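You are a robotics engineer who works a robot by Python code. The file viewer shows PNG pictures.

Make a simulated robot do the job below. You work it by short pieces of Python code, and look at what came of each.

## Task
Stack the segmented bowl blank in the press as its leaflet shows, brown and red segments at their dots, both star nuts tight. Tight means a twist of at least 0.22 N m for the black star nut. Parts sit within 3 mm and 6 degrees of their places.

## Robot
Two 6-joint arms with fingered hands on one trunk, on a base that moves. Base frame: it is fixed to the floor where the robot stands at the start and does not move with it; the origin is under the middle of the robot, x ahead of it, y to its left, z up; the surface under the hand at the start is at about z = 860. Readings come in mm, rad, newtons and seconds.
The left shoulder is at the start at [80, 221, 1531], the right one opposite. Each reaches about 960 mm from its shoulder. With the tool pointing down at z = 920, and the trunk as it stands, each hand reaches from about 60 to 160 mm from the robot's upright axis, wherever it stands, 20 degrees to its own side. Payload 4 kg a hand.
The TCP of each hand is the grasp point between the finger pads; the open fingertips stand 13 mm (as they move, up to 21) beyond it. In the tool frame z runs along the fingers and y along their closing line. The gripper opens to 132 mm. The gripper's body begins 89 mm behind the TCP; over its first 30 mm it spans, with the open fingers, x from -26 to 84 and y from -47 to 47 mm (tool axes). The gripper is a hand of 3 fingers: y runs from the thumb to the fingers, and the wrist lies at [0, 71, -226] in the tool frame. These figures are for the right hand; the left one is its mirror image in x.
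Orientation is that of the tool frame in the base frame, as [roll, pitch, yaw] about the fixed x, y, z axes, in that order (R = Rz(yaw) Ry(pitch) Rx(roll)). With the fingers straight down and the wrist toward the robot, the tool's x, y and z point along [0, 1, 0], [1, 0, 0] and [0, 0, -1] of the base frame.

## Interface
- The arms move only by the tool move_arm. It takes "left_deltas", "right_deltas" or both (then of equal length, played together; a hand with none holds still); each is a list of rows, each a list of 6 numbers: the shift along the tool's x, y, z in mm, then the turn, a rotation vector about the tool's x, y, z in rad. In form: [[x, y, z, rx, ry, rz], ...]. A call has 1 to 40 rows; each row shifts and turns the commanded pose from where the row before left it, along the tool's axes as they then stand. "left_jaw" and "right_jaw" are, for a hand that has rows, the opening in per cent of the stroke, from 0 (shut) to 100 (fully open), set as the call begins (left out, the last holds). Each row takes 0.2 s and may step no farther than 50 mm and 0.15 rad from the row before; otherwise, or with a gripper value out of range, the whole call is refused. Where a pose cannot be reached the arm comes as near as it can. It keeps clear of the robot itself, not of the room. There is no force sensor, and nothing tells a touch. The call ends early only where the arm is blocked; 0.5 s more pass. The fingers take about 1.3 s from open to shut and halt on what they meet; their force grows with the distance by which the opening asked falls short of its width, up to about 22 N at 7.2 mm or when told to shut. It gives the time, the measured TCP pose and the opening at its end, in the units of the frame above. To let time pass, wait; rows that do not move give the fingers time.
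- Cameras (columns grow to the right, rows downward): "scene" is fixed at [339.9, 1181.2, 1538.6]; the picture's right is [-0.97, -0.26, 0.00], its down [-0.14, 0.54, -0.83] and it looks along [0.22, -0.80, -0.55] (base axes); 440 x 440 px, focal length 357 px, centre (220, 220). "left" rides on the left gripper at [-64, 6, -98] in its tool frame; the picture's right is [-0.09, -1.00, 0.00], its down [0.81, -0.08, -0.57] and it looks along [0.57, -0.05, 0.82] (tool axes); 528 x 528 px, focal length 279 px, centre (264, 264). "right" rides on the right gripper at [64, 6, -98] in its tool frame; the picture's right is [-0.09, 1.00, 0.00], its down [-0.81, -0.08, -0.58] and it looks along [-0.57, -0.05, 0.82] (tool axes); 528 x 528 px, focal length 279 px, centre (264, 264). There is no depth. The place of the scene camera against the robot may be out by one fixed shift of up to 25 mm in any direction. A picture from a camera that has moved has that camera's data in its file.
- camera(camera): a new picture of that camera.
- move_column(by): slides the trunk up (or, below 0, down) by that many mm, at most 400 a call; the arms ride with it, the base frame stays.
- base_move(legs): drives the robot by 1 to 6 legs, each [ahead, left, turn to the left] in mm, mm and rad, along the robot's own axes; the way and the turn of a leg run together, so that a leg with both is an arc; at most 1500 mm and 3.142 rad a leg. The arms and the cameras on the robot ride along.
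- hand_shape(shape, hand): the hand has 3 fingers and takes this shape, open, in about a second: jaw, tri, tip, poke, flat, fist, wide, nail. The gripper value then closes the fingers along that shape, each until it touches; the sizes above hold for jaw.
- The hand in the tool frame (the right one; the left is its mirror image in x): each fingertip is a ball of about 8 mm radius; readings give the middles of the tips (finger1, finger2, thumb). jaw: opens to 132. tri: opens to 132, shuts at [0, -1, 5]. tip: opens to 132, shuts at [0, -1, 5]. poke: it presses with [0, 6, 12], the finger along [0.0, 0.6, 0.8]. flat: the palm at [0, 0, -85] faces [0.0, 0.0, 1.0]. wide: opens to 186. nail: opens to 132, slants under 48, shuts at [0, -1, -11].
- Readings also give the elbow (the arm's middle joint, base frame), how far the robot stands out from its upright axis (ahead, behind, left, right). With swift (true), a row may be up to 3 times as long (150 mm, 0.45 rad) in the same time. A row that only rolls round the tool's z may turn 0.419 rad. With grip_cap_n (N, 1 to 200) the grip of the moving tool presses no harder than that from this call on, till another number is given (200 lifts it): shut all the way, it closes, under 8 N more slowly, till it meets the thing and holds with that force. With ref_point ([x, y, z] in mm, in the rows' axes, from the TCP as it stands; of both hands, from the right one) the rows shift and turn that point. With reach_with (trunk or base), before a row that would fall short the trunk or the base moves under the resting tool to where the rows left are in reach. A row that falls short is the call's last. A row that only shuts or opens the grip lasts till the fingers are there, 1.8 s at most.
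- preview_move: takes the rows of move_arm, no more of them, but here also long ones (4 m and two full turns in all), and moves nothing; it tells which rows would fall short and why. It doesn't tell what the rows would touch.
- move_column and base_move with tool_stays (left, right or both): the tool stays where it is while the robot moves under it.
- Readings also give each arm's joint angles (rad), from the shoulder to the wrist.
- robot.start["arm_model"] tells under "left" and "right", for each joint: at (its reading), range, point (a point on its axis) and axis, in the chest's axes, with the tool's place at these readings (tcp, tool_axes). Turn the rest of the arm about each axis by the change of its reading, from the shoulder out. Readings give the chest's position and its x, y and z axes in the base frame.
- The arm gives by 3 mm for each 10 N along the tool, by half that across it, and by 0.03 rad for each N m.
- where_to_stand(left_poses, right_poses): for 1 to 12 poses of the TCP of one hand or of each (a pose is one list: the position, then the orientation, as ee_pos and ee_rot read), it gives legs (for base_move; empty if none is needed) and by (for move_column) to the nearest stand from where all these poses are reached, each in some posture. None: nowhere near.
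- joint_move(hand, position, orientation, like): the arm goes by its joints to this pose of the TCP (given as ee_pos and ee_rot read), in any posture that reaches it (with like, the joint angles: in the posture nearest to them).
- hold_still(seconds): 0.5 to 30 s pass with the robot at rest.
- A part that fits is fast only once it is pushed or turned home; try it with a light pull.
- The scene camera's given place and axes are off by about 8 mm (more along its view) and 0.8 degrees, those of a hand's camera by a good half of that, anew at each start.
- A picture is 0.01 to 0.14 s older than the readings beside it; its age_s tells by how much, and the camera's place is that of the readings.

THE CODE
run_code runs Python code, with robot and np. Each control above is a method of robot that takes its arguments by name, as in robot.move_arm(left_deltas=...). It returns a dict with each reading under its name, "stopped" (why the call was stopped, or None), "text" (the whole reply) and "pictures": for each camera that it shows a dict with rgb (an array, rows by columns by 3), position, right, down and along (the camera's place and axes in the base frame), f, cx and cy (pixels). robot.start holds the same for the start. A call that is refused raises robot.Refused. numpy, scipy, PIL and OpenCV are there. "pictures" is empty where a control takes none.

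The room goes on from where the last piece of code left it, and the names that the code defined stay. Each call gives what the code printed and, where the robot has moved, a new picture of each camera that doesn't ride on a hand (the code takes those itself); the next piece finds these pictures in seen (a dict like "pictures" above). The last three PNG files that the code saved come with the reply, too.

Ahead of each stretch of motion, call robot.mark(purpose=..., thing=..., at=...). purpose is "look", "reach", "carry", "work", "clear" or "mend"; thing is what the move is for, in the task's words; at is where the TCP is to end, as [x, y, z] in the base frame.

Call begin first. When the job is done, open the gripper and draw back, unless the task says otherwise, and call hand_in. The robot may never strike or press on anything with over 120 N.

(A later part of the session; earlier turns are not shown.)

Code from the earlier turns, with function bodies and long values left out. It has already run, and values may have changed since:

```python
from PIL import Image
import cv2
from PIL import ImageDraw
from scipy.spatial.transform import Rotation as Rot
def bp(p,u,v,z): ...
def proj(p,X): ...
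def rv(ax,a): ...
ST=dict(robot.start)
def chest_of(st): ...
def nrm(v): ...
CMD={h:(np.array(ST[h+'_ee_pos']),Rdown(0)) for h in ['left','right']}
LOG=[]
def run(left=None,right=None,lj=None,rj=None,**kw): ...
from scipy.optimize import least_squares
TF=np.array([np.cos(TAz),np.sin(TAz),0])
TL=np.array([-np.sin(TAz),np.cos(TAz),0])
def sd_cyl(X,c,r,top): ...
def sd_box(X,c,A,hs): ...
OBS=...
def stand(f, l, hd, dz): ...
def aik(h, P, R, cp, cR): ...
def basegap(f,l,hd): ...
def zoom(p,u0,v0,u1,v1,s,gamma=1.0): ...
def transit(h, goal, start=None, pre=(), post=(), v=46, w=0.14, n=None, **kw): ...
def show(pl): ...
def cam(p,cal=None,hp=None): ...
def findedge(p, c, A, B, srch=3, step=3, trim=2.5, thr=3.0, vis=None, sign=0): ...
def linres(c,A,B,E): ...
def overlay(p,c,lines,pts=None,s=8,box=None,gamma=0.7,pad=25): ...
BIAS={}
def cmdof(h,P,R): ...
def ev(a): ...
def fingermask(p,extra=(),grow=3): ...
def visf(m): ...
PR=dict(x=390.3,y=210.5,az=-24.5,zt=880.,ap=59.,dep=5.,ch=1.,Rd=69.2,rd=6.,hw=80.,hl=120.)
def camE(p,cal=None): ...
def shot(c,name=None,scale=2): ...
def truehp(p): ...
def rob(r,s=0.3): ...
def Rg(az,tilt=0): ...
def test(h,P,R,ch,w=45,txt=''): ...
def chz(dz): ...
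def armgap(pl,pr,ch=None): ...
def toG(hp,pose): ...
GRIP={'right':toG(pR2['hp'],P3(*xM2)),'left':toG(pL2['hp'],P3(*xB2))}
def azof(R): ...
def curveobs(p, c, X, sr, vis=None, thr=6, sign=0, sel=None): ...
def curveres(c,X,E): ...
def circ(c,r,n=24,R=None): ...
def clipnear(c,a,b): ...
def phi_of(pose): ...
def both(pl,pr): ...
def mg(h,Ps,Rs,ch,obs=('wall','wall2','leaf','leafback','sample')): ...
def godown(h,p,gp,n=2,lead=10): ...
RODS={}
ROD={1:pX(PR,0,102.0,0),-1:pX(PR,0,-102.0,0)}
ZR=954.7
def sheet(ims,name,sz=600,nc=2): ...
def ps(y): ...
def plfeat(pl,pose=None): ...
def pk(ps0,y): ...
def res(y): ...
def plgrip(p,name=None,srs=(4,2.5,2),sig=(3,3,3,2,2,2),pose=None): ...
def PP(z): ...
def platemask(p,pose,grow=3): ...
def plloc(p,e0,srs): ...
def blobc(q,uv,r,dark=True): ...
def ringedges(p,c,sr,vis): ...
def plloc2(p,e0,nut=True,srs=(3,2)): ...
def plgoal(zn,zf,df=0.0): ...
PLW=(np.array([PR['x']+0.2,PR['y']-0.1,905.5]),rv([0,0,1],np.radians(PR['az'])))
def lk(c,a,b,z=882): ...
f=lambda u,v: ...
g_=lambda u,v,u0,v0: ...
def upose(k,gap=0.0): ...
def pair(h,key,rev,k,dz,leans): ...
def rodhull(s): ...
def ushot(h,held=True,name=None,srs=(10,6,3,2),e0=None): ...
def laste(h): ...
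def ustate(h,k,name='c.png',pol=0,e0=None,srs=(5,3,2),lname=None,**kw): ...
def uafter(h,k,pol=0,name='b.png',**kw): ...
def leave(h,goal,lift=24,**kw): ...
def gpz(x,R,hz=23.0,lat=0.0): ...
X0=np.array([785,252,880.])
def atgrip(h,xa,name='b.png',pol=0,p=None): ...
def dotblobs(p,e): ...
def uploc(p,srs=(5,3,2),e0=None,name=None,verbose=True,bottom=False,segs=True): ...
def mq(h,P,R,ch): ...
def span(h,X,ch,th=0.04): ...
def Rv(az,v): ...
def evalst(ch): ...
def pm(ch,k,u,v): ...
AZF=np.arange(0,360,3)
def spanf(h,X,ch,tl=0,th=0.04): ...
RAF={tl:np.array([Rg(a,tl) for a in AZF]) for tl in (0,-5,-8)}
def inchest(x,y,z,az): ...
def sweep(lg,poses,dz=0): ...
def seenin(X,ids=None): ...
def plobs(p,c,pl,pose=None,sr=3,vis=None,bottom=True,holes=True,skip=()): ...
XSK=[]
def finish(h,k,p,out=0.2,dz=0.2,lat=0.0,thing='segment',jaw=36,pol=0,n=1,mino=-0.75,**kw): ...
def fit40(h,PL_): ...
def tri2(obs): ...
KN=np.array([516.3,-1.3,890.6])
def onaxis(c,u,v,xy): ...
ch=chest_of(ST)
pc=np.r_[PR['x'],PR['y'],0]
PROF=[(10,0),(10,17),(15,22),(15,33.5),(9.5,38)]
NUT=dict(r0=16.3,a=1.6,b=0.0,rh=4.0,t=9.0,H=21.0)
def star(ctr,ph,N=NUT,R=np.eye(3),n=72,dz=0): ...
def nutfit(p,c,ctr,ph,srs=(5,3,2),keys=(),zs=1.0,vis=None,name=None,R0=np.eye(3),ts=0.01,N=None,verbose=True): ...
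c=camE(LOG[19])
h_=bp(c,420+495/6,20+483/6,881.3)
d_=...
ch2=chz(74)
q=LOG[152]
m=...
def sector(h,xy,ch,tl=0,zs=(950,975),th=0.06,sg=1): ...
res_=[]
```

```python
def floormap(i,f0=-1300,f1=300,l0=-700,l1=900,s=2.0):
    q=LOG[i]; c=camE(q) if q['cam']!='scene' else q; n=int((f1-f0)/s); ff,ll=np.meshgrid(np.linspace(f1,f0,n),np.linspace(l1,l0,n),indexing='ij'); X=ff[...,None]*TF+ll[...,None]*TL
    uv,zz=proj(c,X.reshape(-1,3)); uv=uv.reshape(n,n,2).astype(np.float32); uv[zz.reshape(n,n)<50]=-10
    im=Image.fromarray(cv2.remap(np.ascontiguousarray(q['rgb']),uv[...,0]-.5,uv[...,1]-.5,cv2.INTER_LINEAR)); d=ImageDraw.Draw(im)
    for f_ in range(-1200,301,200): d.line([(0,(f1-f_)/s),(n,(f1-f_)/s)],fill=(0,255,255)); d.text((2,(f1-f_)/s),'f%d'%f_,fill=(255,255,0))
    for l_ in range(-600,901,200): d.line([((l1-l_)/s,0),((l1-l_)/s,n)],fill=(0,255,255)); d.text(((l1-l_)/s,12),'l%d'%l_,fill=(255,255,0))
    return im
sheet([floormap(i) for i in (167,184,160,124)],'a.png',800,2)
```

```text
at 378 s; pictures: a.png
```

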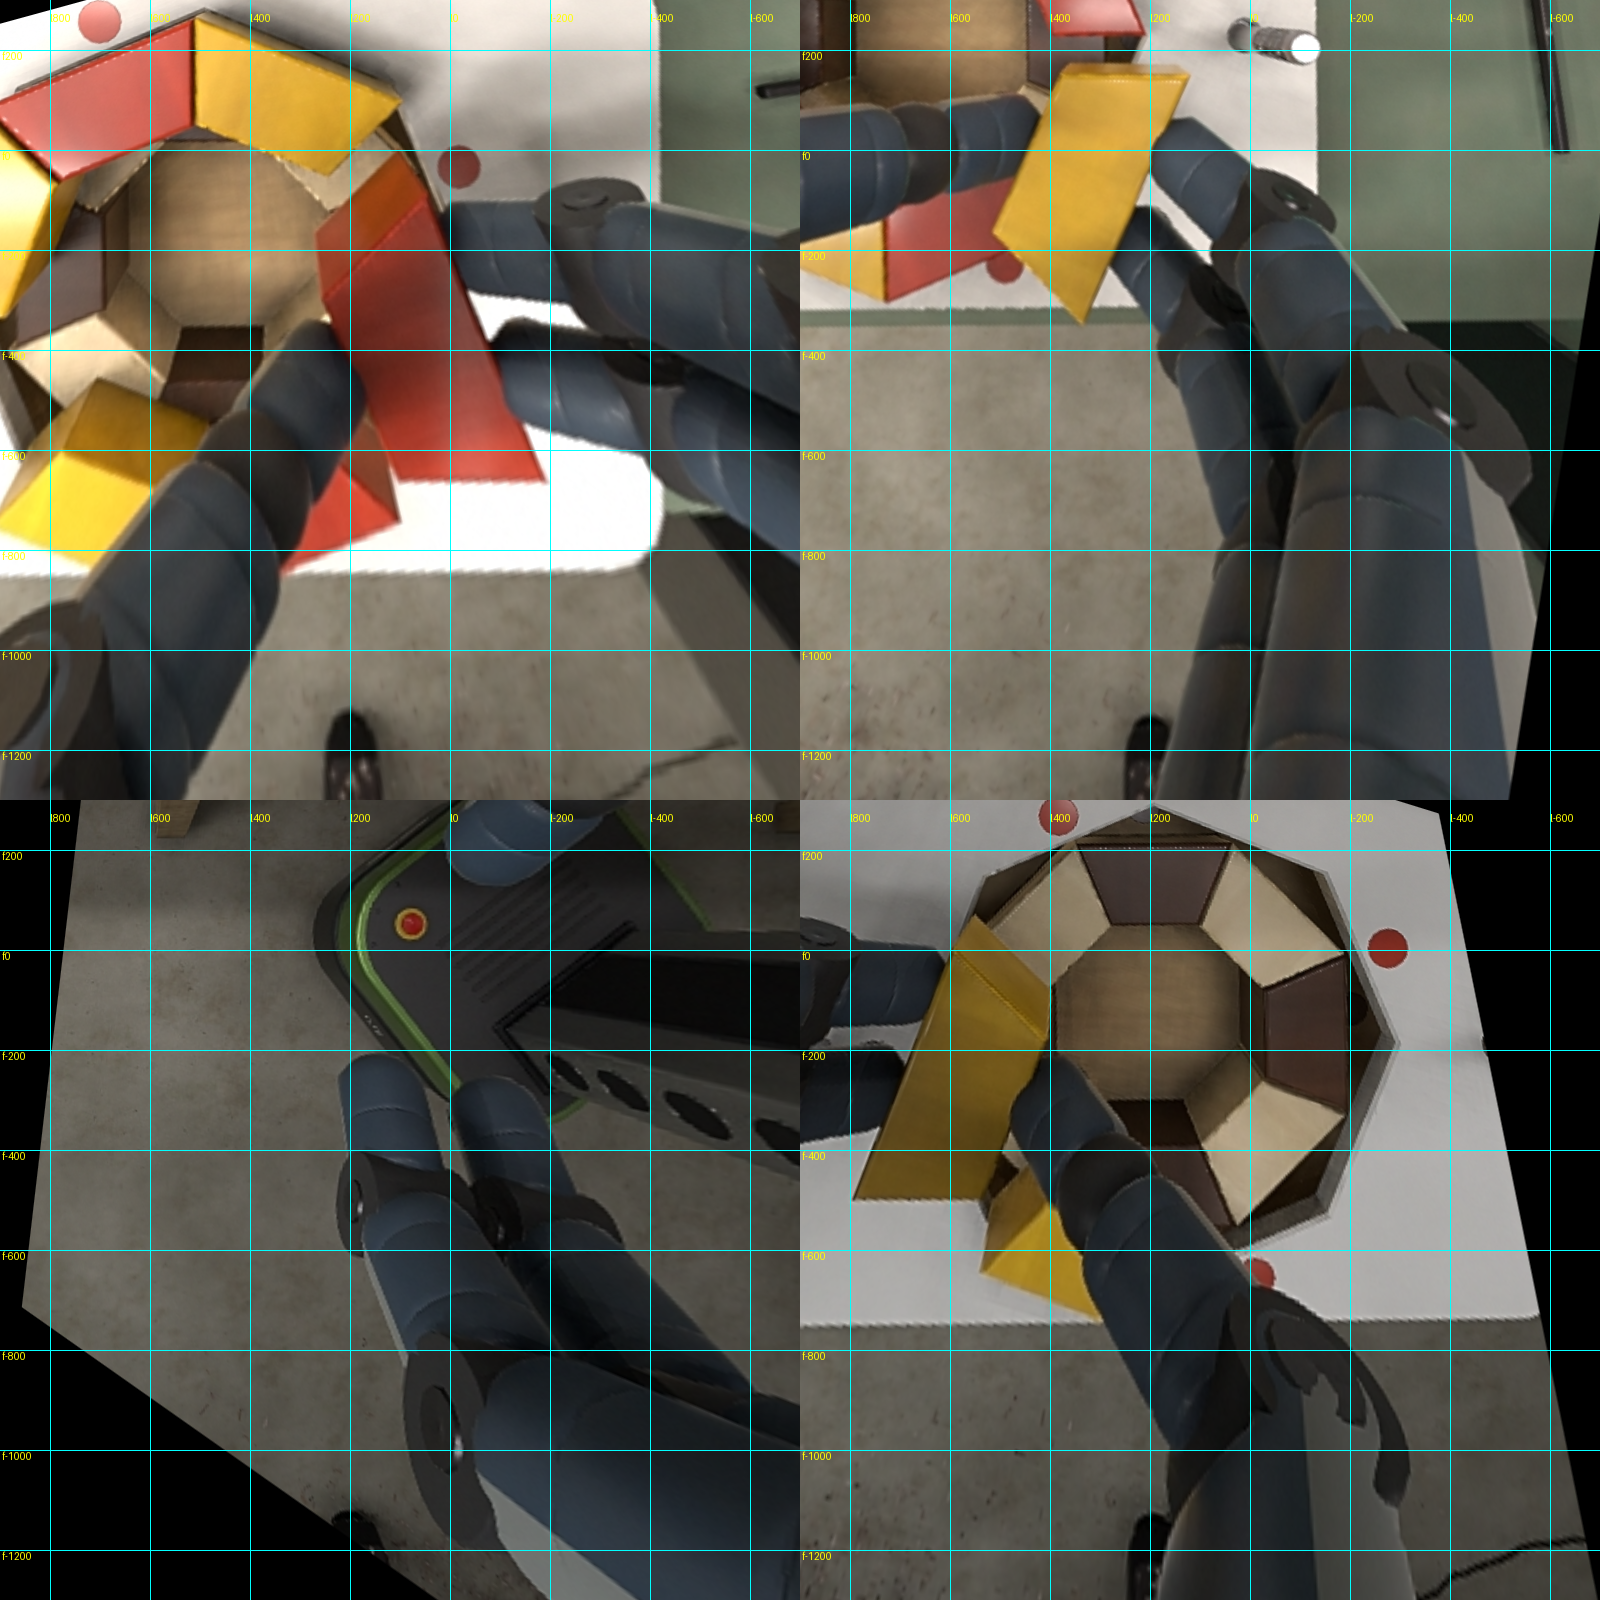

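```python
OBS.pop('nut2',None); ch=chest_of(ST)
BIAS['right']=(np.array([2.,2,-1]),np.eye(3)); BIAS['left']=(np.array([-1.,4,-3]),np.eye(3))
N2=np.array([323.4,-759.3,881.0]); Rn=Rg(91.3)
gr_=cmdof('right',N2+[0,0,30]-Rn@[0,2,0],Rn); test('right',*gr_,ch,52); test('right',gr_[0]-[0,0,32],Rn,ch,52)
PLr=leave('right',gr_,30,width=52,floor=897,up1=4,gap=13,N=18)
gl_=cmdof('left',KN+[0,0,32.3+36],Rg(76)); test('left',*gl_,ch,46)
PLl=transit('left',gl_,width=46,floor=915,up1=4,gap=16,N=16)
show(PLr); show(PLl)
for d_ in (0,4,6,8): print(d_,armgap([CMD['left']]*d_+PLl,PLr).min(),len(PLl)+d_,len(PLr))
```

```text
right margin 0.32 q [ 1.42  0.4  -0.    1.14 -0.29 -0.9  -2.68] self 233.0 {}
 right margin 0.36 q [ 1.42  0.43 -0.    1.01 -0.32 -0.8  -2.64] self 239.0 {}
right clear {'leaf': 24, 'rod2': 10, 'glue': 13, 'ring': 7, 'plate': 26, 'floor': 0} margin 0.08 self 7.0 tilt 16.0 zmax 971.0 len 965.0 929.0
 left margin 0.39 q [-0.53  0.4  -0.    1.29  0.7  -1.62  1.69] self 200.0 {'knob': 18}
left clear {'rod1': 25, 'knob': 16, 'ring': 16, 'floor': 24} margin 0.15 self 57.0 tilt 2.0 zmax 957.0 len 553.0 552.0
[348. 168. 945.] az -136 tilt 13
[340. 154. 953.] az -140 tilt 12
[339. 115. 961.] az -148 tilt 12
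[348.  72. 965.] az -155 tilt 13
[359.  29. 966.] az -161 tilt 13
[369. -14. 967.] az -168 tilt 14
[379. -57. 968.] az -175 tilt 14
[ 387. -100.  969.] az 179 tilt 15
[ 395. -144.  970.] az 172 tilt 15
[ 401. -187.  970.] az 165 tilt 15
[ 405. -231.  971.] az 159 tilt 16
[ 408. -276.  970.] az 152 tilt 16
[ 407. -320.  968.] az 146 tilt 15
[ 404. -364.  965.] az 140 tilt 15
[ 399. -407.  962.] az 135 tilt 14
[ 393. -451.  960.] az 129 tilt 13
[ 386. -495.  958.] az 124 tilt 12
[ 378. -538.  956.] az 119 tilt 10
[ 369. -582.  954.] az 115 tilt 9
[ 359. -625.  952.] az 110 tilt 8
[ 349. -668.  949.] az 105 tilt 6
[ 339. -710.  944.] az 101 tilt 4
[ 328. -750.  929.] az 95 tilt 1
[ 325. -759.  910.] az 91 tilt 0
[260. 468. 953.] az 141 tilt 0
[284. 432. 952.] az 135 tilt 1
[306. 395. 952.] az 130 tilt 1
[329. 358. 952.] az 125 tilt 1
[351. 321. 953.] az 120 tilt 1
[373. 283. 953.] az 115 tilt 1
[394. 246. 954.] az 109 tilt 1
[414. 208. 955.] az 105 tilt 2
[434. 169. 955.] az 100 tilt 1
[454. 131. 955.] az 95 tilt 1
[473.  92. 956.] az 90 tilt 1
[492.  53. 957.] az 86 tilt 1
[510.  14. 957.] az 80 tilt 0
[515.   3. 956.] az 76 tilt 0
0 116.0 14 24
4 128.0 18 24
6 128.0 20 24
8 128.0 22 24
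at 378 s; pictures: none, as the robot has not moved
```

```python
c0=CMD['right']; a_=(c0[0]+[0,0,30],c0[1]); b_=(c0[0]+[4,-8,60],Rot.from_rotvec([0,0,-0.07]).as_matrix()@c0[1])
PLr=[a_,b_]+transit('right',gr_,start=b_,width=52,floor=897,up1=4,gap=16,N=18); show(PLr[:7])
PLl2=[CMD['left']]*4+transit('left',gl_,width=46,floor=915,up1=4,gap=16,N=16,n=len(PLr)-6,verbose=False)
if both(PLl2,PLr):
    robot.mark(purpose='reach',thing='clear lid',at=[float(v) for v in KN+[0,0,32]])
    run(left=PLl2,right=PLr,lj=48/1.86,rj=52/1.32); pl_=shot('left','a.png'); pr_=shot('right','b.png')
```

```text
right clear {'rod2': 16, 'glue': 16, 'floor': 0} margin 0.21 self 7.0 tilt 20.0 zmax 980.0 len 953.0 922.0
[348. 168. 945.] az -136 tilt 13
[352. 160. 975.] az -140 tilt 13
[355. 138. 978.] az -144 tilt 13
[362.  93. 980.] az -152 tilt 14
[370.  49. 980.] az -159 tilt 15
[377.   4. 978.] az -167 tilt 16
[384. -41. 976.] az -175 tilt 17
rows 24 arm gap 128.0 every row is in reach
left t 383.6 pos [517.6  -7.5 958.7] err [  2.3 -10.2   2.8] rot err deg [-0.21 -0.24 -0.53] w 46.6 stopped None
right t 383.6 pos [ 322.3 -762.6  911.3] err [-3.1 -3.3  1.3] rot err deg [ 0.09  0.12 -0.58] w 52.9 stopped None
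at 384 s; pictures: scene, a.png, b.png
```

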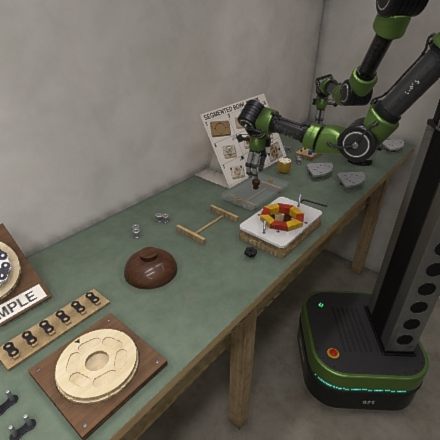

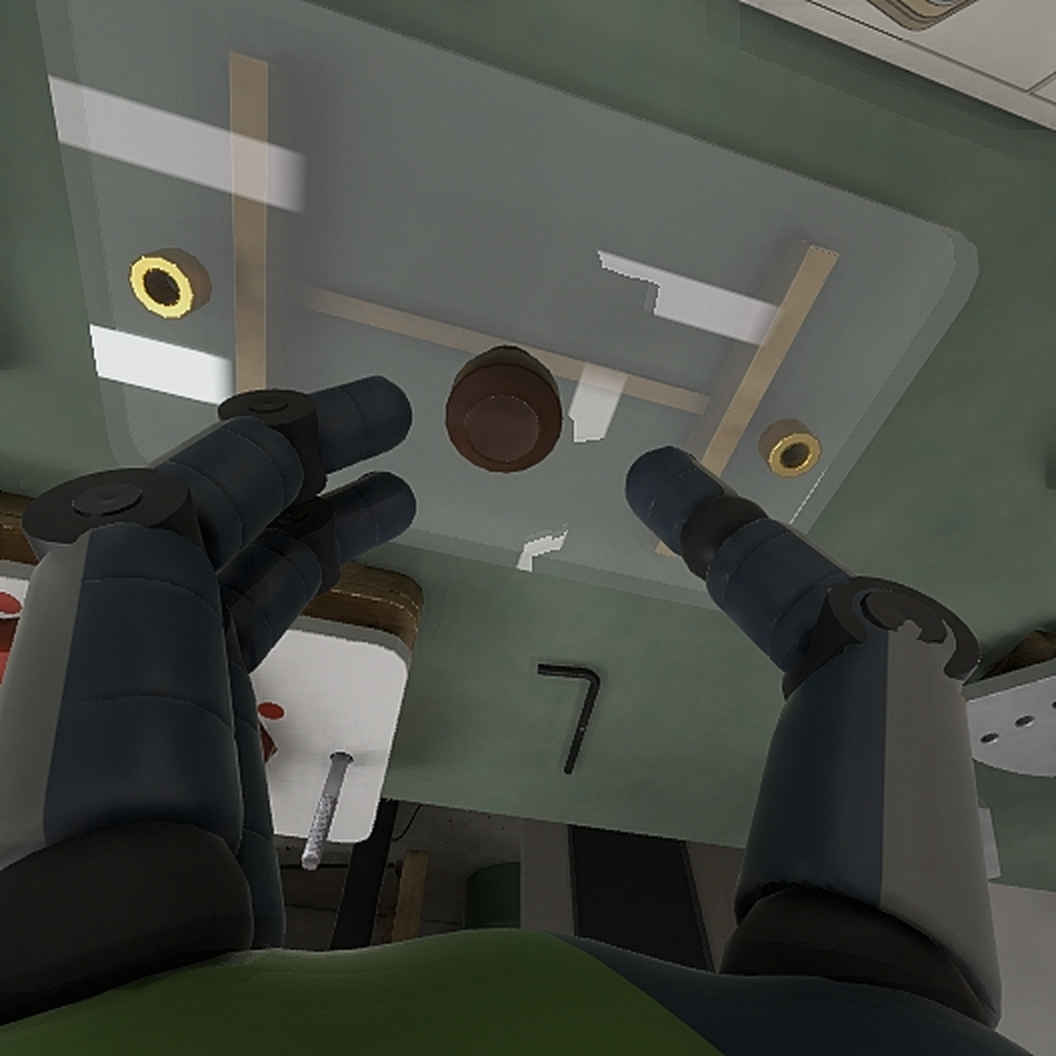

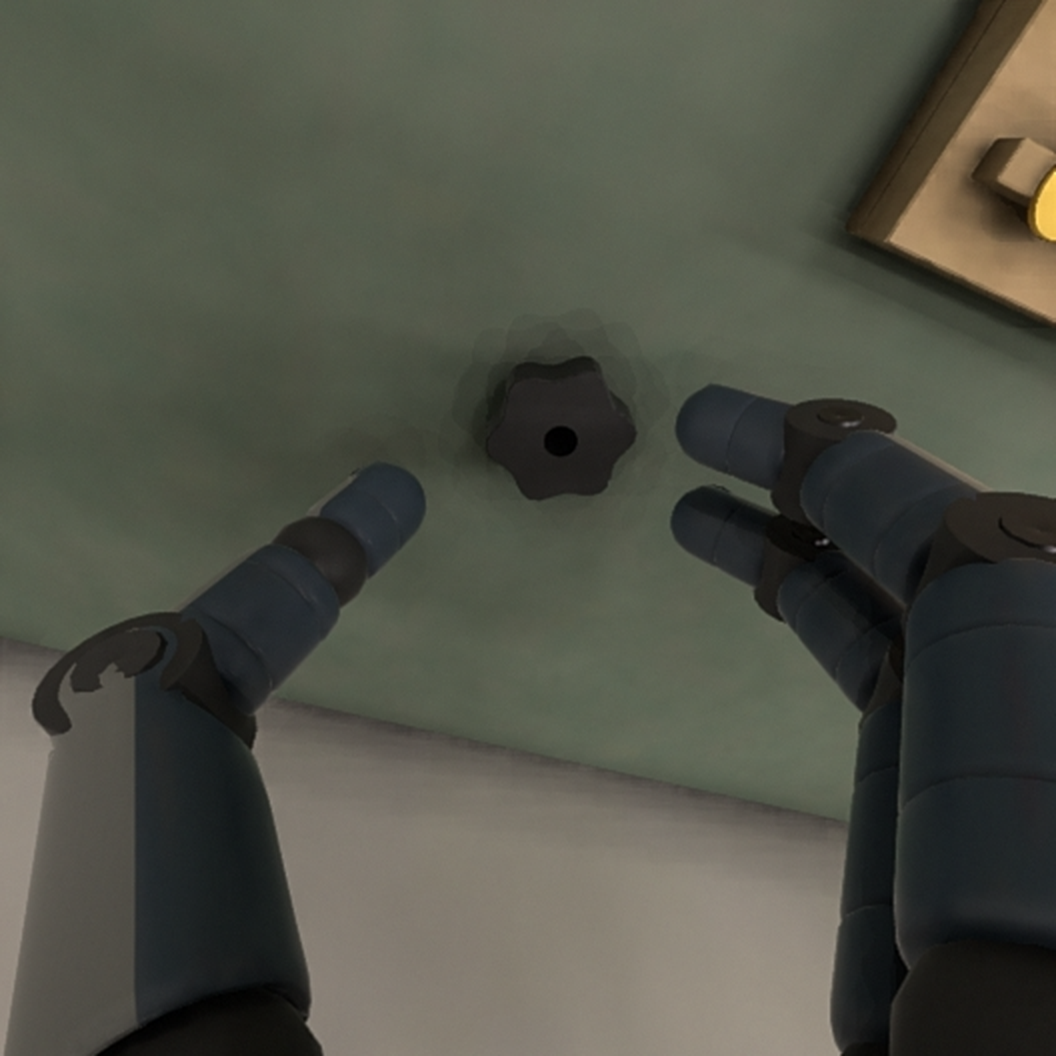

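```python
LID=dict(ro=7.8,ri=4.4,zb=0.1,rk=15.0,zk=33.5,hw=82.3,hl=124.2,t=8.0)
def lidfeat(pose,M):
    P,R=pose; W=lambda X:P+np.array(X,float)@R.T; C={};L={}
    for s_ in (1,-1): C['o%d'%s_]=circ(W([0,102*s_,M['zb']]),M['ro'],24,R); C['i%d'%s_]=circ(W([0,102*s_,M['zb']]),M['ri'],24,R)
    C['k']=circ(W([0,0,M['zk']]),M['rk'],48,R); hw,hl=M['hw'],M['hl']
    L['e0']=W([(hw,-hl+15,-M['t']*0),(hw,hl-15,0)]); L['e1']=W([(hw-15,hl,0),(-hw+15,hl,0)]); L['e2']=W([(-hw,hl-15,0),(-hw,-hl+15,0)]); L['e3']=W([(-hw+15,-hl,0),(hw-15,-hl,0)])
    return C,L
def lidfit(p,c,pose,srs=(5,3,2),keys=(),sig=(6,6,4,0.05,0.05,3),name=None,use=('o1','o-1','i1','i-1','k'),vis=None,verbose=True):
    M0=dict(LID); y=np.r_[np.zeros(6),[M0[k] for k in keys]]; ctr=pose[0]+pose[1]@[0,0,28]
    def ps(y): R=pose[1]@Rot.from_rotvec(np.radians(y[3:6])).as_matrix(); return ctr+pose[1]@y[:3]-R@[0,0,28],R
    def ft(y): return lidfeat(ps(y),{**M0,**dict(zip(keys,y[6:]))})
    for sr in srs:
        C,L=ft(y); ob={}
        for k in use:
            if k in C:
                sel=None
                if k=='k': sel=((C[k]-C[k].mean(0))@nrm(c['position']-C[k].mean(0)))<1.0
                E=curveobs(p,c,C[k],sr if k=='k' else min(sr,3),vis,5,{'o':-1,'i':1,'k':1}[k[0]],sel)
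                if len(E)>=10: ob[k]=E
            else:
                A,B=clipnear(c,*L[k]); E=findedge(p,c,A,B,min(sr,3),4,vis=vis,thr=2.5)
                if len(E)>=6: ob[k]=E
        def rr(y):
            C,L=ft(y); return {k:(curveres(c,C[k],E) if k in C else linres(c,*clipnear(c,*L[k]),E)) for k,E in ob.items()}
        y=least_squares(lambda y:np.concatenate([rob(v,0.35)*(0.7 if k in C else 0.35) for k,v in rr(y).items()]+[y[:6]/np.array(sig)]),y).x
    if verbose: print('lid',y.round(2),{k:(round(float(np.median(v)),2),round(float(v.std()),2),len(v)) for k,v in rr(y).items()})
    if name:
        C,L=ft(y); ims=[overlay(p,c,[np.vstack([C[k],C[k][:1]]) for k in ks],np.vstack([ob[k][:,1:3] for k in ks if k in ob]+[np.zeros((0,2))]),s=10,pad=22,gamma=0.9) for ks in (('o1','i1'),('k',),('o-1','i-1'))]; sheet(ims,name,560,3)
    return ps(y)
c=camE(pl_); A_=bp(c,162/2,287/2,891); B_=bp(c,793/2,455/2,891); print(A_,B_,np.linalg.norm(A_-B_),np.degrees(np.arctan2(*(A_-B_)[[1,0]])))
LP=lidfit(pl_,c,((A_+B_)/2,rv([0,0,1],np.arctan2(*(A_-B_)[[1,0]])-np.pi/2)),keys=('ro','ri','rk','zk'),name='a.png'); print(LP[0],phi_of(LP))
c=camE(pr_); yN2=nutfit(pr_,c,bp(c,560/2,441/2,881),31.3,keys=('t',),zs=3,name='b.png')
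```

```text
[562.645  91.136 891.   ] [476.617 -95.844 891.   ] 205.82141047942065 65.29339893513118
lid [ 0.59 -0.17  2.09  0.01  0.    0.04  8.29  4.88 15.64 31.85] {'o1': (-0.18, 0.31, 24), 'o-1': (0.12, 0.19, 24), 'i1': (0.13, 0.2, 24), 'i-1': (-0.15, 0.18, 24), 'k': (-0.01, 0.12, 26)}
[520.094  -2.75  893.091] -24.666564400649243
nut [ 323.2  -758.47  881.02   31.99   -0.      0.     11.78] [(37, 0.28), (16, 0.75), (24, 0.13), (13, 0.12)]
at 384 s; pictures: a.png, b.png
```

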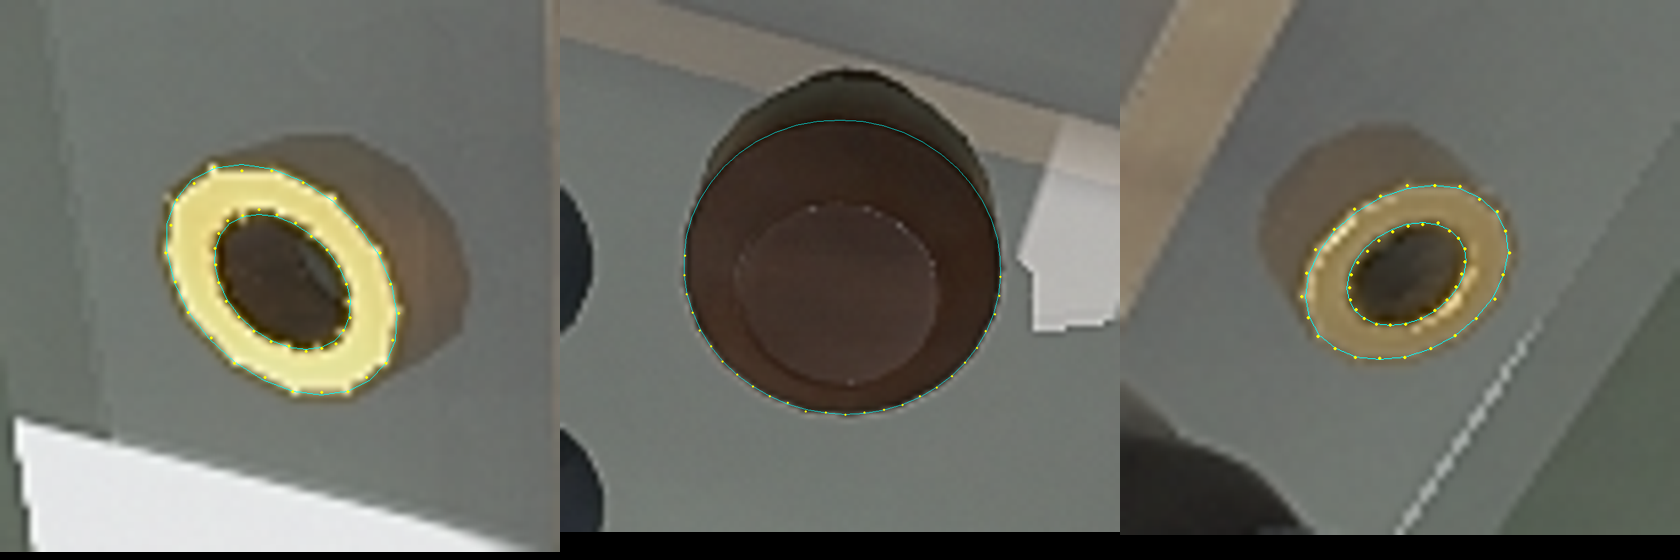

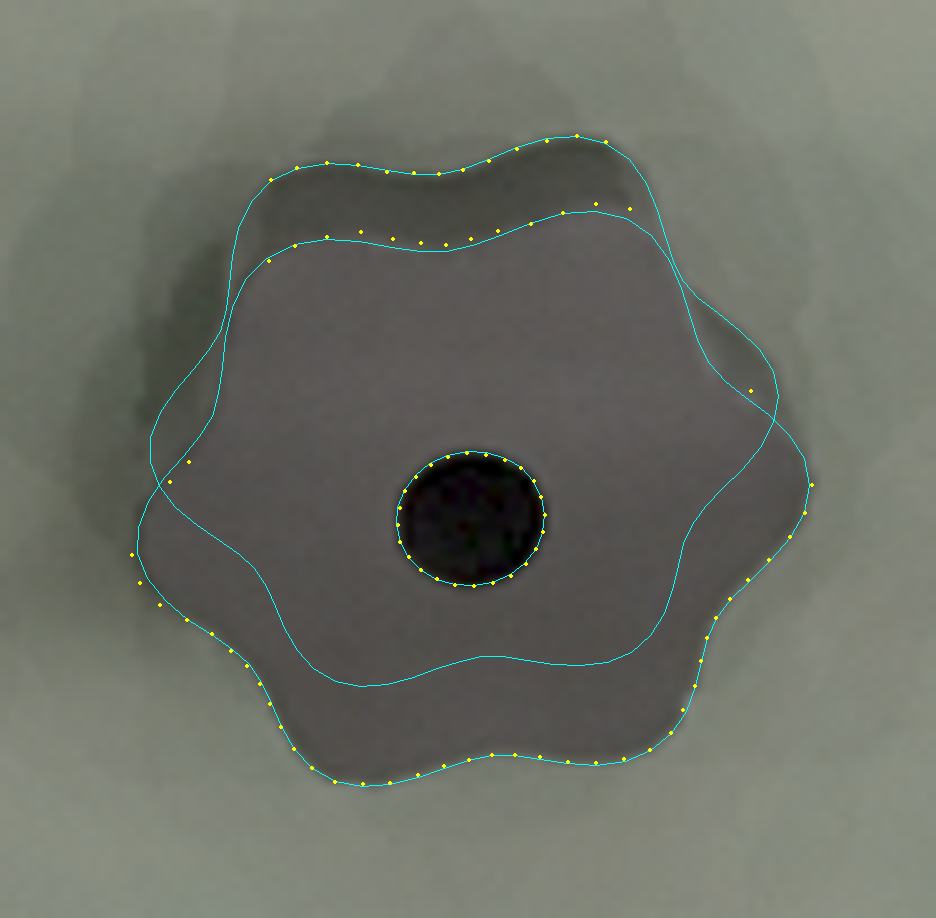

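```python
LID.update(ro=8.2,ri=4.8,rk=15.6,zk=32.2); NUT['t']=12.0
Rl=Rg(76); gl=(LP[0]+[0,0,32.3]-Rl@[0,1.2,0],Rl); Rn=Rg(yN2[3]+60); gr=(yN2[:3]+[0,0,-0.8]-Rn@[0,2.0,0],Rn)
run(left=godown('left',pl_,gl,n=3),right=godown('right',pr_,gr,n=3))
pl_=shot('left'); pr_=shot('right')
LP=lidfit(pl_,camE(pl_),LP,srs=(10,6,3,2),name='a.png'); gL=toG(pl_['hp'],LP); print('lid in tool',gL[0].round(2))
yN2=nutfit(pr_,camE(pr_),yN2[:3],yN2[3],srs=(8,5,3,2),zs=3,name='b.png',vis=visf(fingermask(pr_,grow=1))); print('nut in tool',(pr_['hp'][1].T@(yN2[:3]-pr_['hp'][0])).round(2))
```

```text
left t 384.9 pos [519.9  -5.1 923.7] err [  2.4 -10.1   2.8] rot err deg [ 0.21 -0.26 -0.3 ] w 46.6 stopped None
right t 384.9 pos [ 322.8 -759.1  883.3] err [-4.3 -0.5  4.5] rot err deg [ 0.28  0.02 -0.75] w 52.9 stopped None
lid [-1.03 -1.23 -0.39  0.01  0.01 -0.08] {'o1': (-0.11, 0.44, 13), 'o-1': (0.28, 0.54, 24), 'i1': (0.3, 0.3, 24), 'i-1': (-0.16, 0.34, 24), 'k': (-0.05, 0.15, 26)}
lid in tool [ 0.21  0.63 31.78]
nut [ 323.11 -757.72  880.77   31.98   -0.      0.  ] [(37, 0.33), (20, 0.96), (24, 0.21)]
nut in tool [-0.29  0.53  3.05]
at 385 s; pictures: scene, a.png, b.png
```

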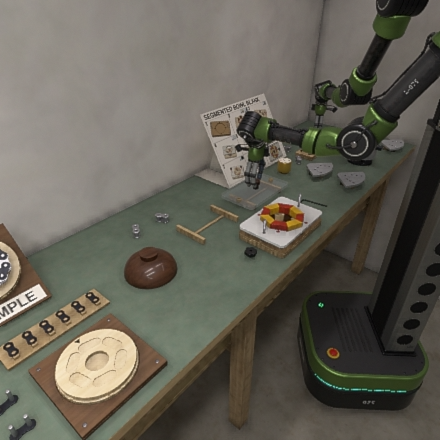

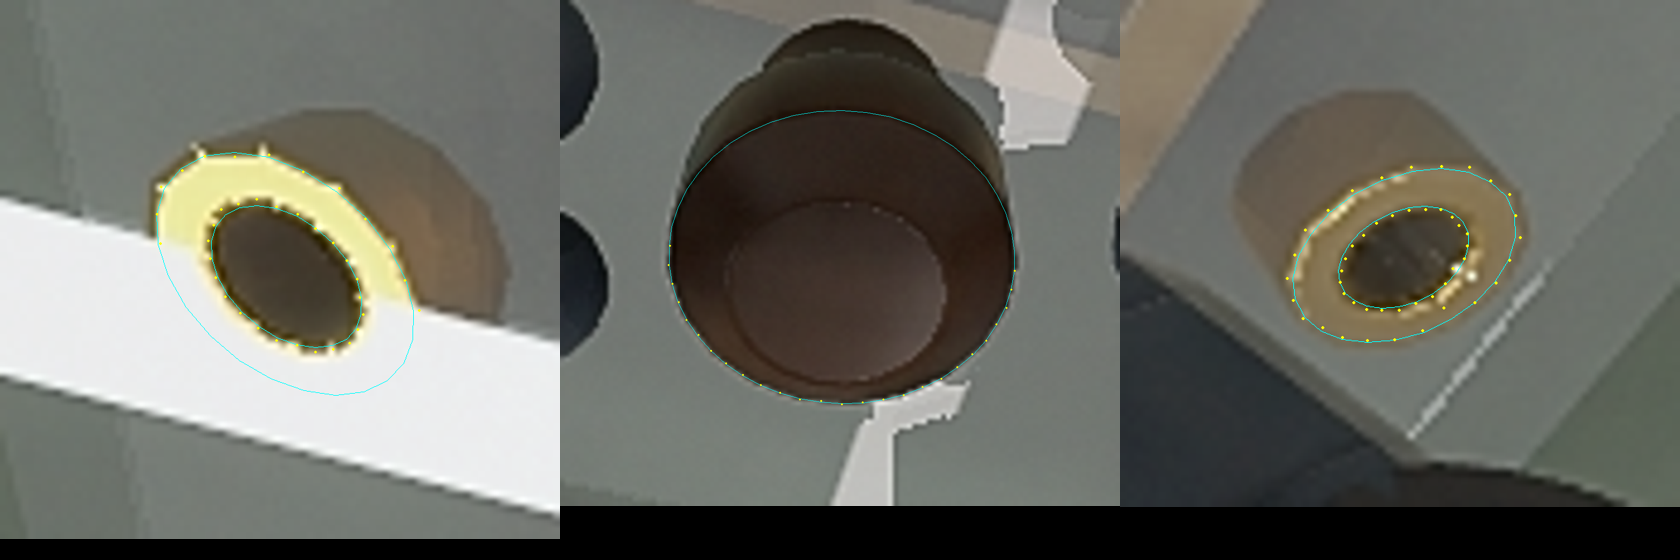

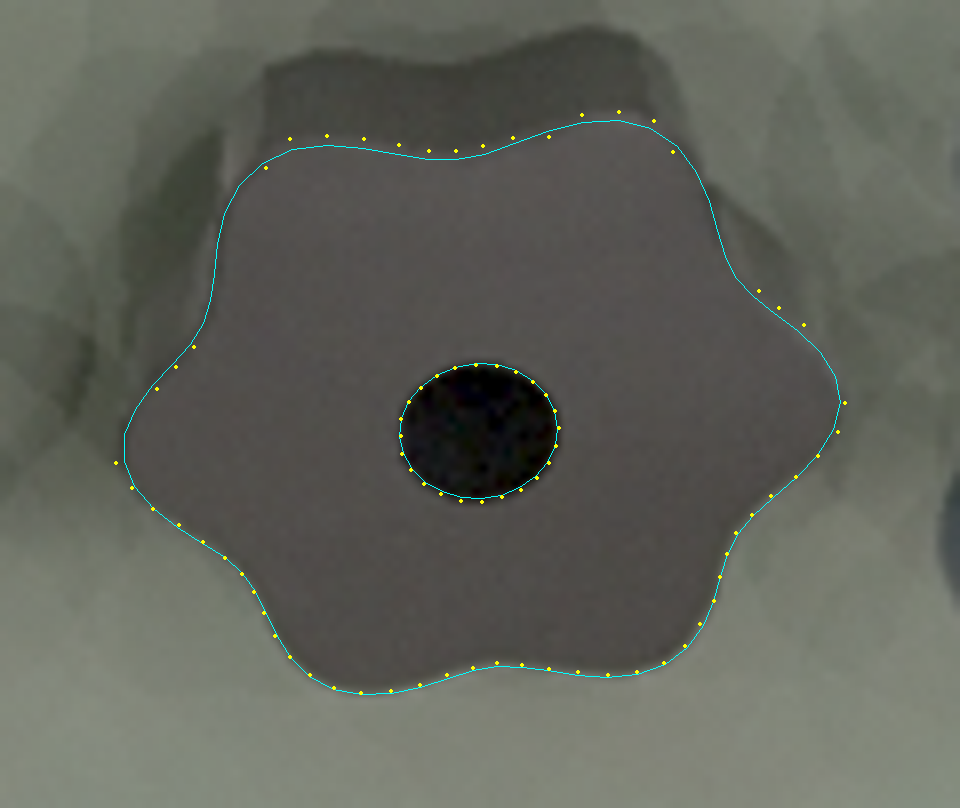

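```python
c0=CMD['right']; run(right=[(c0[0]+[0,0,-4.0]+c0[1]@[0,-1.0,0],c0[1])]); pr_=shot('right')
yN2=nutfit(pr_,camE(pr_),yN2[:3],yN2[3],srs=(5,3,2),zs=3,vis=visf(fingermask(pr_,grow=1))); d_=pr_['hp'][1].T@(yN2[:3]-pr_['hp'][0]); print('nut in tool',d_.round(2))
if -3.5<d_[2]<0.8:
    run(left=[CMD['left']],right=[CMD['right']],lj=0,rj=0,grip_cap_n=200)
    pl_=shot('left'); pr_=shot('right'); print(ST['left_fingertips'],ST['right_fingertips'])
    LP=lidfit(pl_,camE(pl_),LP,srs=(6,3,2),name='a.png',sig=(6,6,4,0.3,0.3,3)); GRIP['left']=toG(pl_['hp'],LP); print('lid in tool',GRIP['left'][0].round(2))
    yN2=nutfit(pr_,camE(pr_),yN2[:3],yN2[3],srs=(5,3,2),zs=3,name='b.png',vis=visf(fingermask(pr_,grow=1))); print('nut in tool',(pr_['hp'][1].T@(yN2[:3]-pr_['hp'][0])).round(2))
```

```text
right t 385.5 pos [ 322.8 -758.3  880.2] err [-4.3  1.3  5.4] rot err deg [ 0.28  0.02 -0.75] w 52.9 stopped None
nut [ 323.84 -758.59  882.05   32.09   -0.      0.  ] [(37, 0.34), (17, 0.99), (24, 0.22)]
nut in tool [-0.45  0.52 -0.92]
left t 387.9 pos [518.   -5.  922.7] err [  0.5 -10.    1.8] rot err deg [ 0.23 -0.15 -0.19] w 23.1 stopped None
right t 387.9 pos [ 323.  -758.2  880. ] err [-4.1  1.4  5.2] rot err deg [ 0.28  0.02 -0.75] w 28.4 stopped None
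[[-12.6, 17.5, 4.7], [12.6, 22.4, 5.3], [0.5, -18.7, 3.6]] [[11.7, 20.3, 4.5], [-11.6, 24.2, 5.4], [0.0, -18.8, 3.8]]
lid [-1.37  0.97  0.18 -0.08  0.    0.06] {'o1': (-0.02, 0.4, 11), 'o-1': (0.17, 0.36, 23), 'i1': (0.29, 0.32, 24), 'i-1': (-0.11, 0.31, 24), 'k': (0.02, 0.4, 25)}
lid in tool [ 0.13  1.68 30.64]
nut [ 325.79 -758.42  881.81   38.37    0.     -0.  ] [(12, 0.98), (3, 1.5), (7, 1.01)]
nut in tool [-2.23  0.48 -0.91]
at 388 s; pictures: scene, a.png, b.png
```

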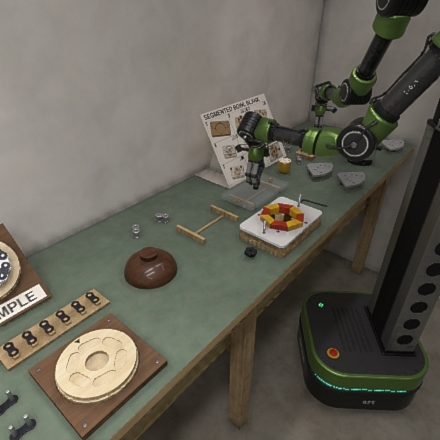

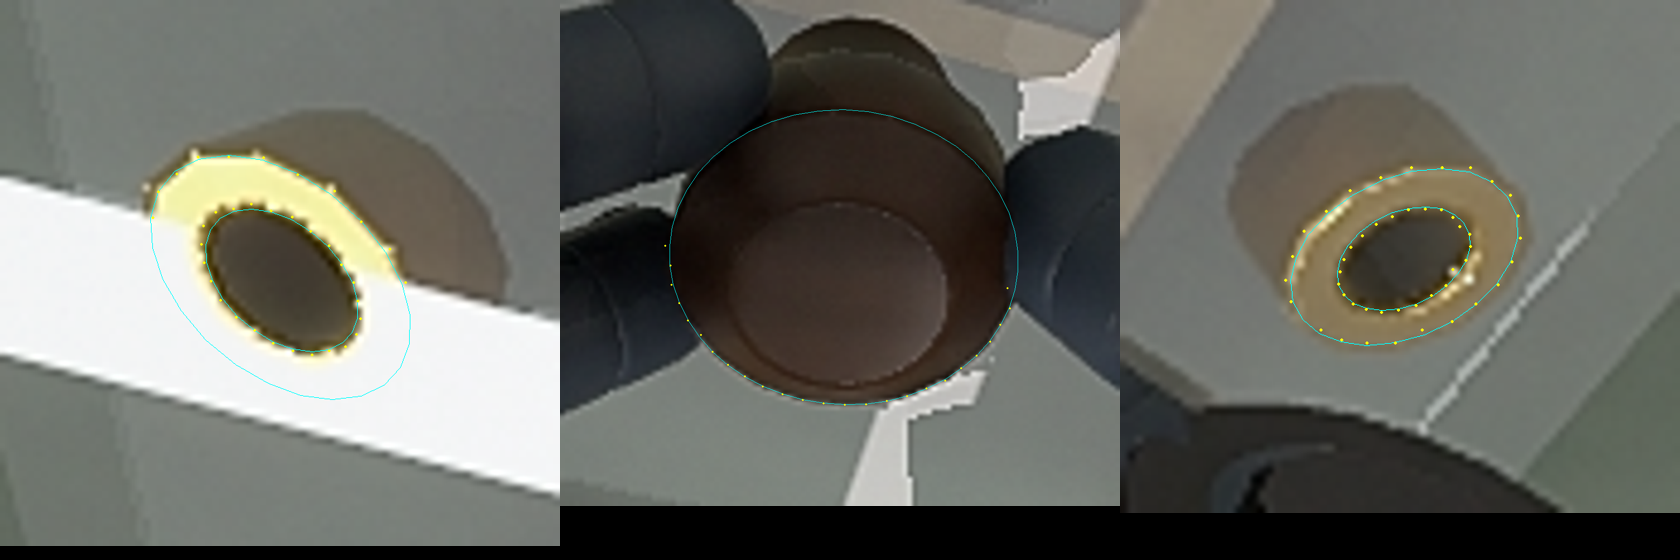

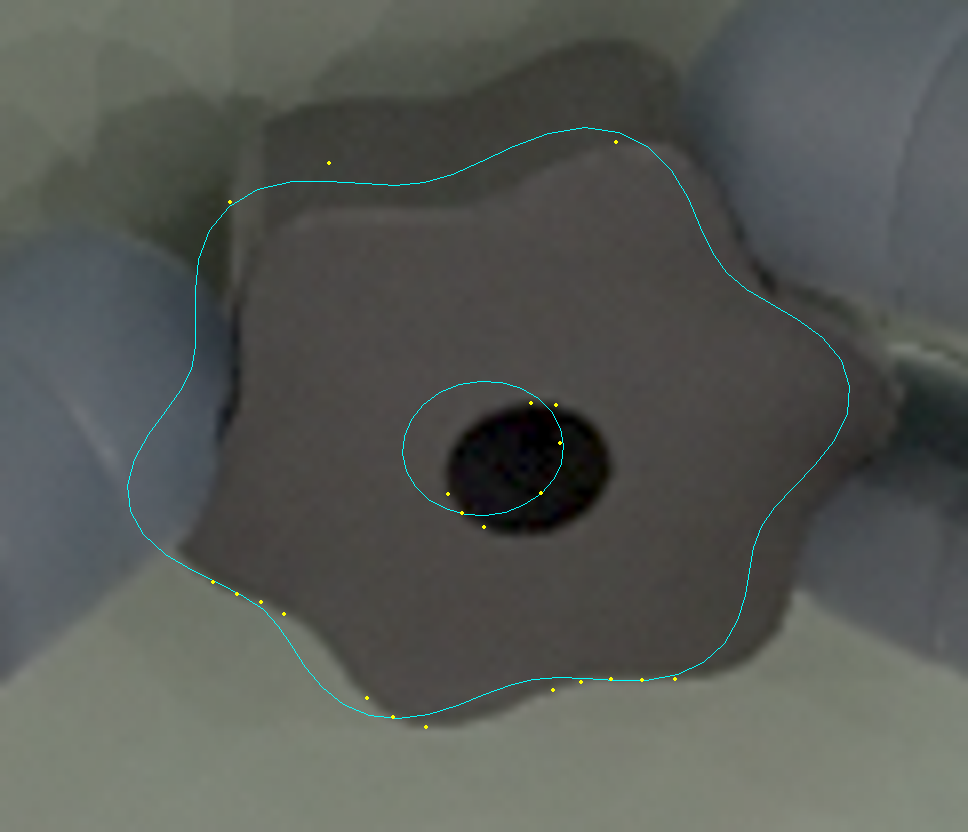

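```python
import inspect
pL=shot('left','a.png'); pR=shot('right','b.png'); ps=shot('scene','c.png')
print(ST['text'] if 'text' in ST else ST)
print({k:(v if not callable(v) else 'fn') for k,v in OBS.items()})
print(RODS, ROD, ZR, XSK)
```

```text
t: 387.9
left_ee_pos: [518.0, -5.0, 922.7]
left_ee_rot: [3.135, -0.002, 2.899]
left_gripper_width: 23.1
left_shape: wide
left_fingertips: [[-12.6, 17.5, 4.7], [12.6, 22.4, 5.3], [0.5, -18.7, 3.6]]
left_joint angles: [-0.538, 0.401, 0.0, 1.196, 0.689, -1.545, 1.641]
left_elbow: [206.2, 169.5, 1178.9]
right_ee_pos: [323.0, -758.2, 880.0]
right_ee_rot: [3.139, -0.001, -3.111]
right_gripper_width: 28.4
right_shape: jaw
right_fingertips: [[11.7, 20.3, 4.5], [-11.6, 24.2, 5.4], [0.0, -18.8, 3.8]]
right_joint angles: [1.426, 0.403, 0.0, 1.065, -0.293, -0.822, -2.676]
right_elbow: [195.8, -374.7, 1177.4]
left joints allow a turn about the tool's z of: [1.047, -1.222]
right joints allow a turn about the tool's z of: [1.222, -0.175]
trunk travel left (down, up): [-763.0, 77.0]
robot x, y, heading: [3.2, -5.7, 0.231]
stands out: [593.0, 290.0, 316.0, 869.0]
chest position: [9.0, -8.5, 1509.8]
chest axes: [[0.9751, 0.2218, -0.0021], [-0.2218, 0.9751, 0.0021], [0.0025, -0.0016, 1.0]]
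{'leaf': 'fn', 'leafback': 'fn', 'wall': 'fn', 'wall2': 'fn', 'rod1': 'fn', 'rod2': 'fn', 'bowl': 'fn', 'knob': 'fn', 'glue': 'fn', 'chuck': 'fn', 'sample': 'fn', 'press': 'fn', 'ring': 'fn', 'link': 'fn', 'turntable': 'fn', 'plate': 'fn', 'link2': 'fn', 'link3': 'fn', 'stand': 'fn', 'lid': 'fn', 'board': 'fn'}
{1: array([434.664, 297.252, 954.738,   2.939]), -1: array([349.492, 110.735, 952.075,   3.953])} {1: array([434.695, 297.226, 882.227]), -1: array([349.259, 111.978, 882.227])} 954.7 []
at 388 s; pictures: a.png, b.png, c.png
```

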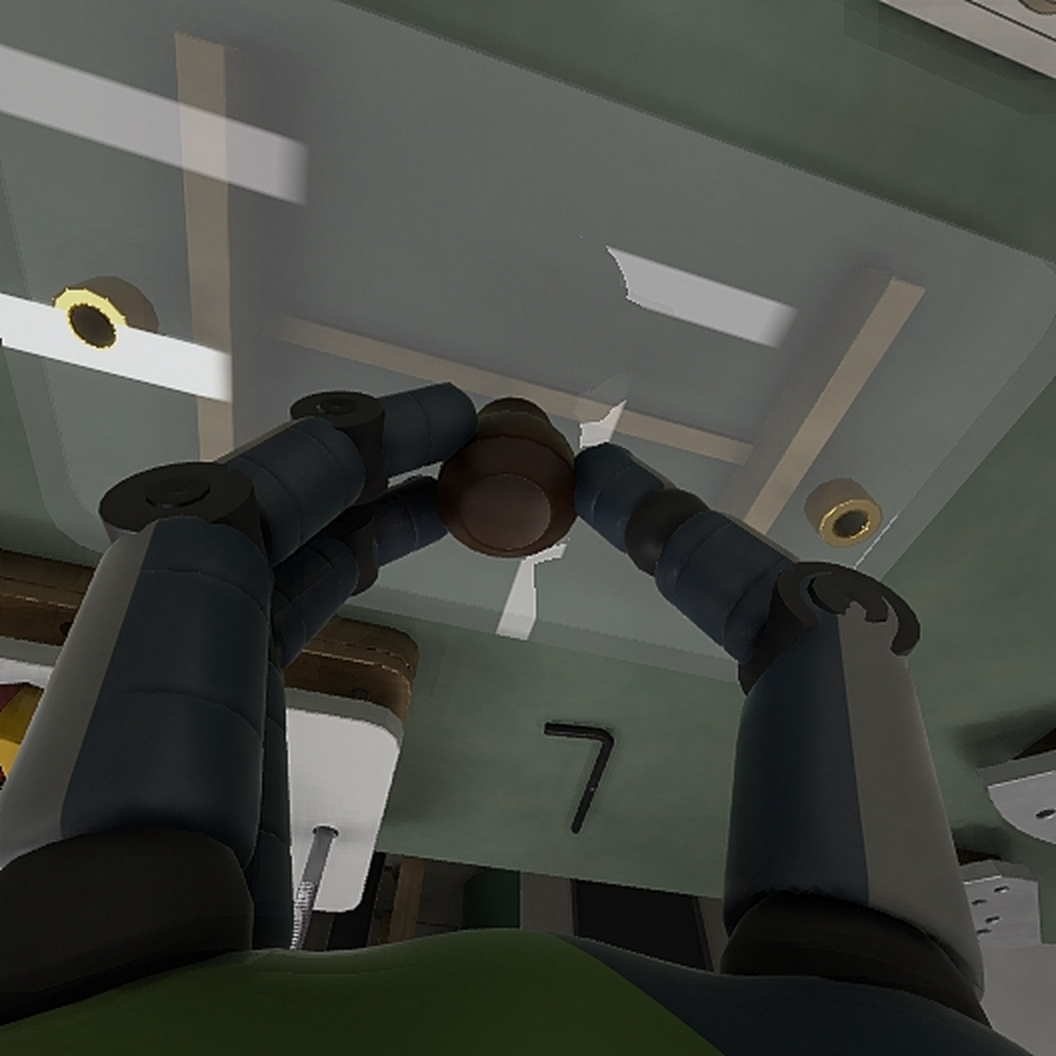

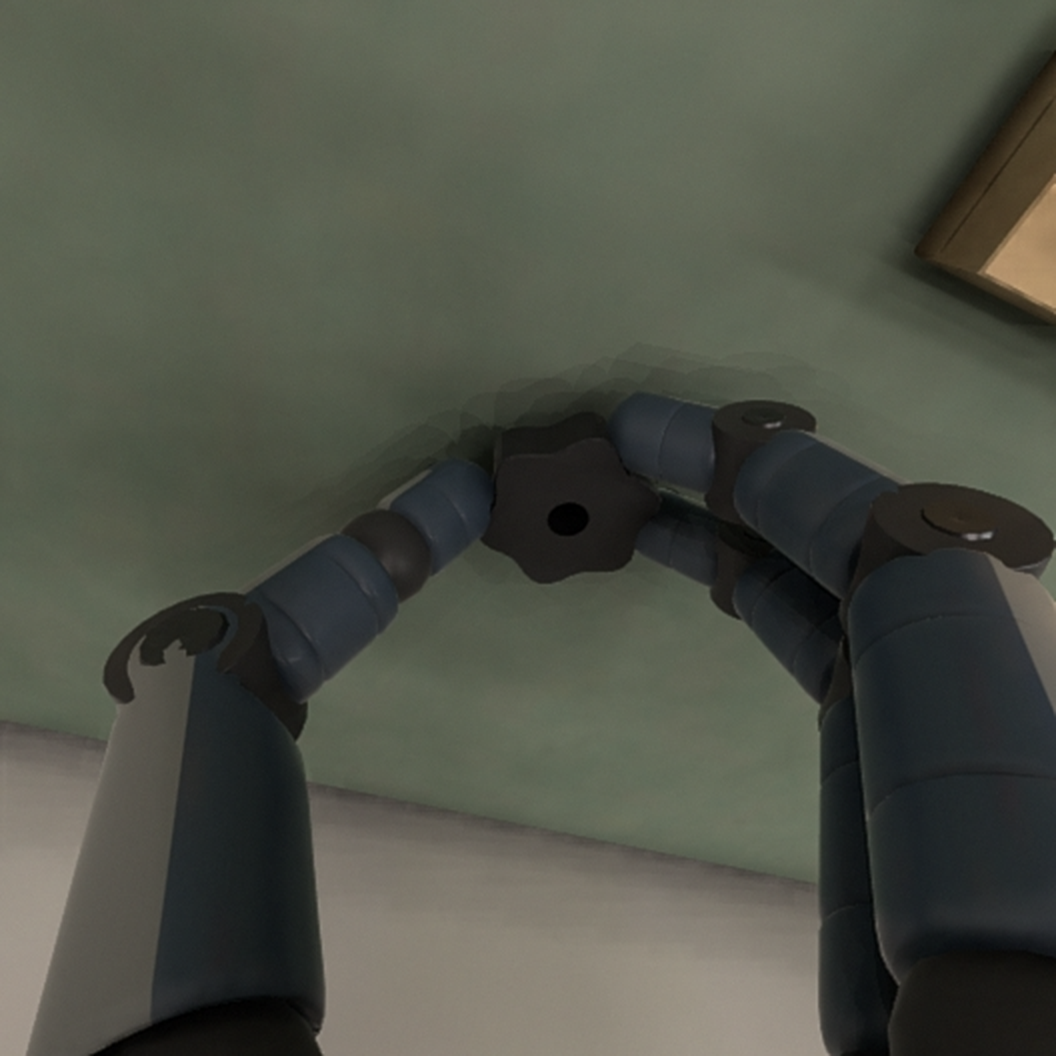

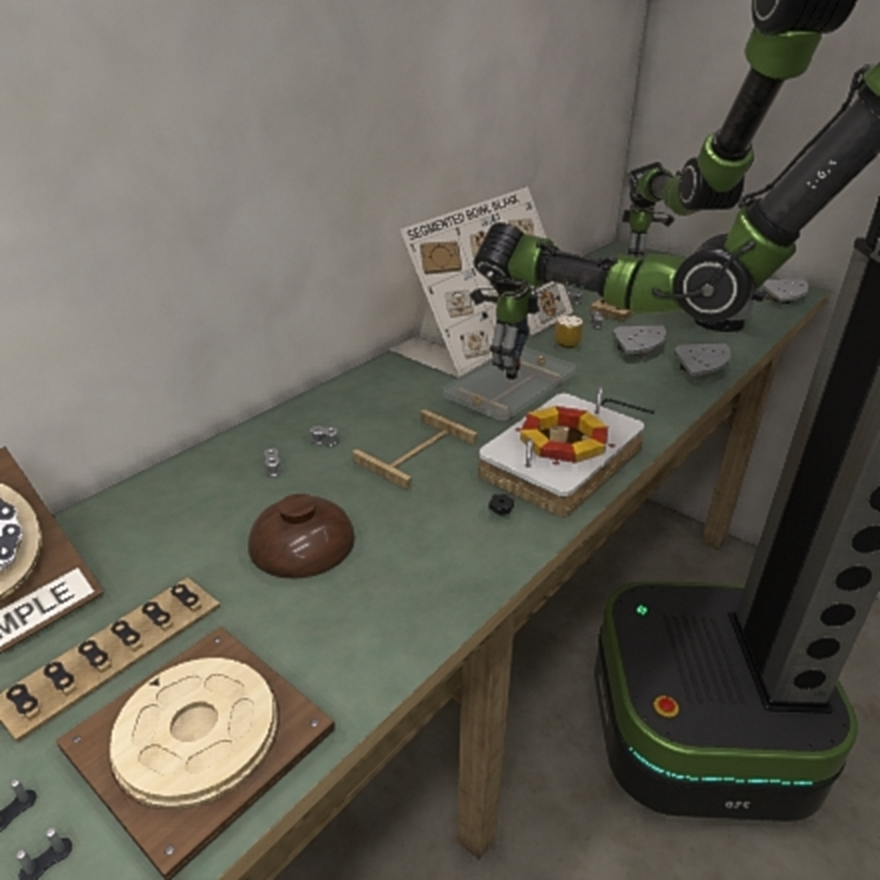

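```python
c=camE(pR); hp=truehp(pR)
# hole centre at (284,259.5)
X0=bp(c,(284,259.5),881.0) if True else None
print(X0)
m=fingermask(pR,grow=0); vis=visf(m)
best=None
for ph in range(0,60,10):
    y=nutfit(pR,c,X0,ph,srs=(4,3,2,2),zs=1.0,vis=None,ts=5)
print(hp[0],azof(hp[1][None]))
zoom(pR,225,190,345,310,9,0.5).save('a.png')
```

```text
Traceback (most recent call last):
  File "code294", line 3, in <module>
    X0=bp(c,(284,259.5),881.0) if True else None
       ~~^^^^^^^^^^^^^^^^^^^^^
TypeError: bp() missing 1 required positional argument: 'z'
at 388 s; pictures: none, as the robot has not moved
```

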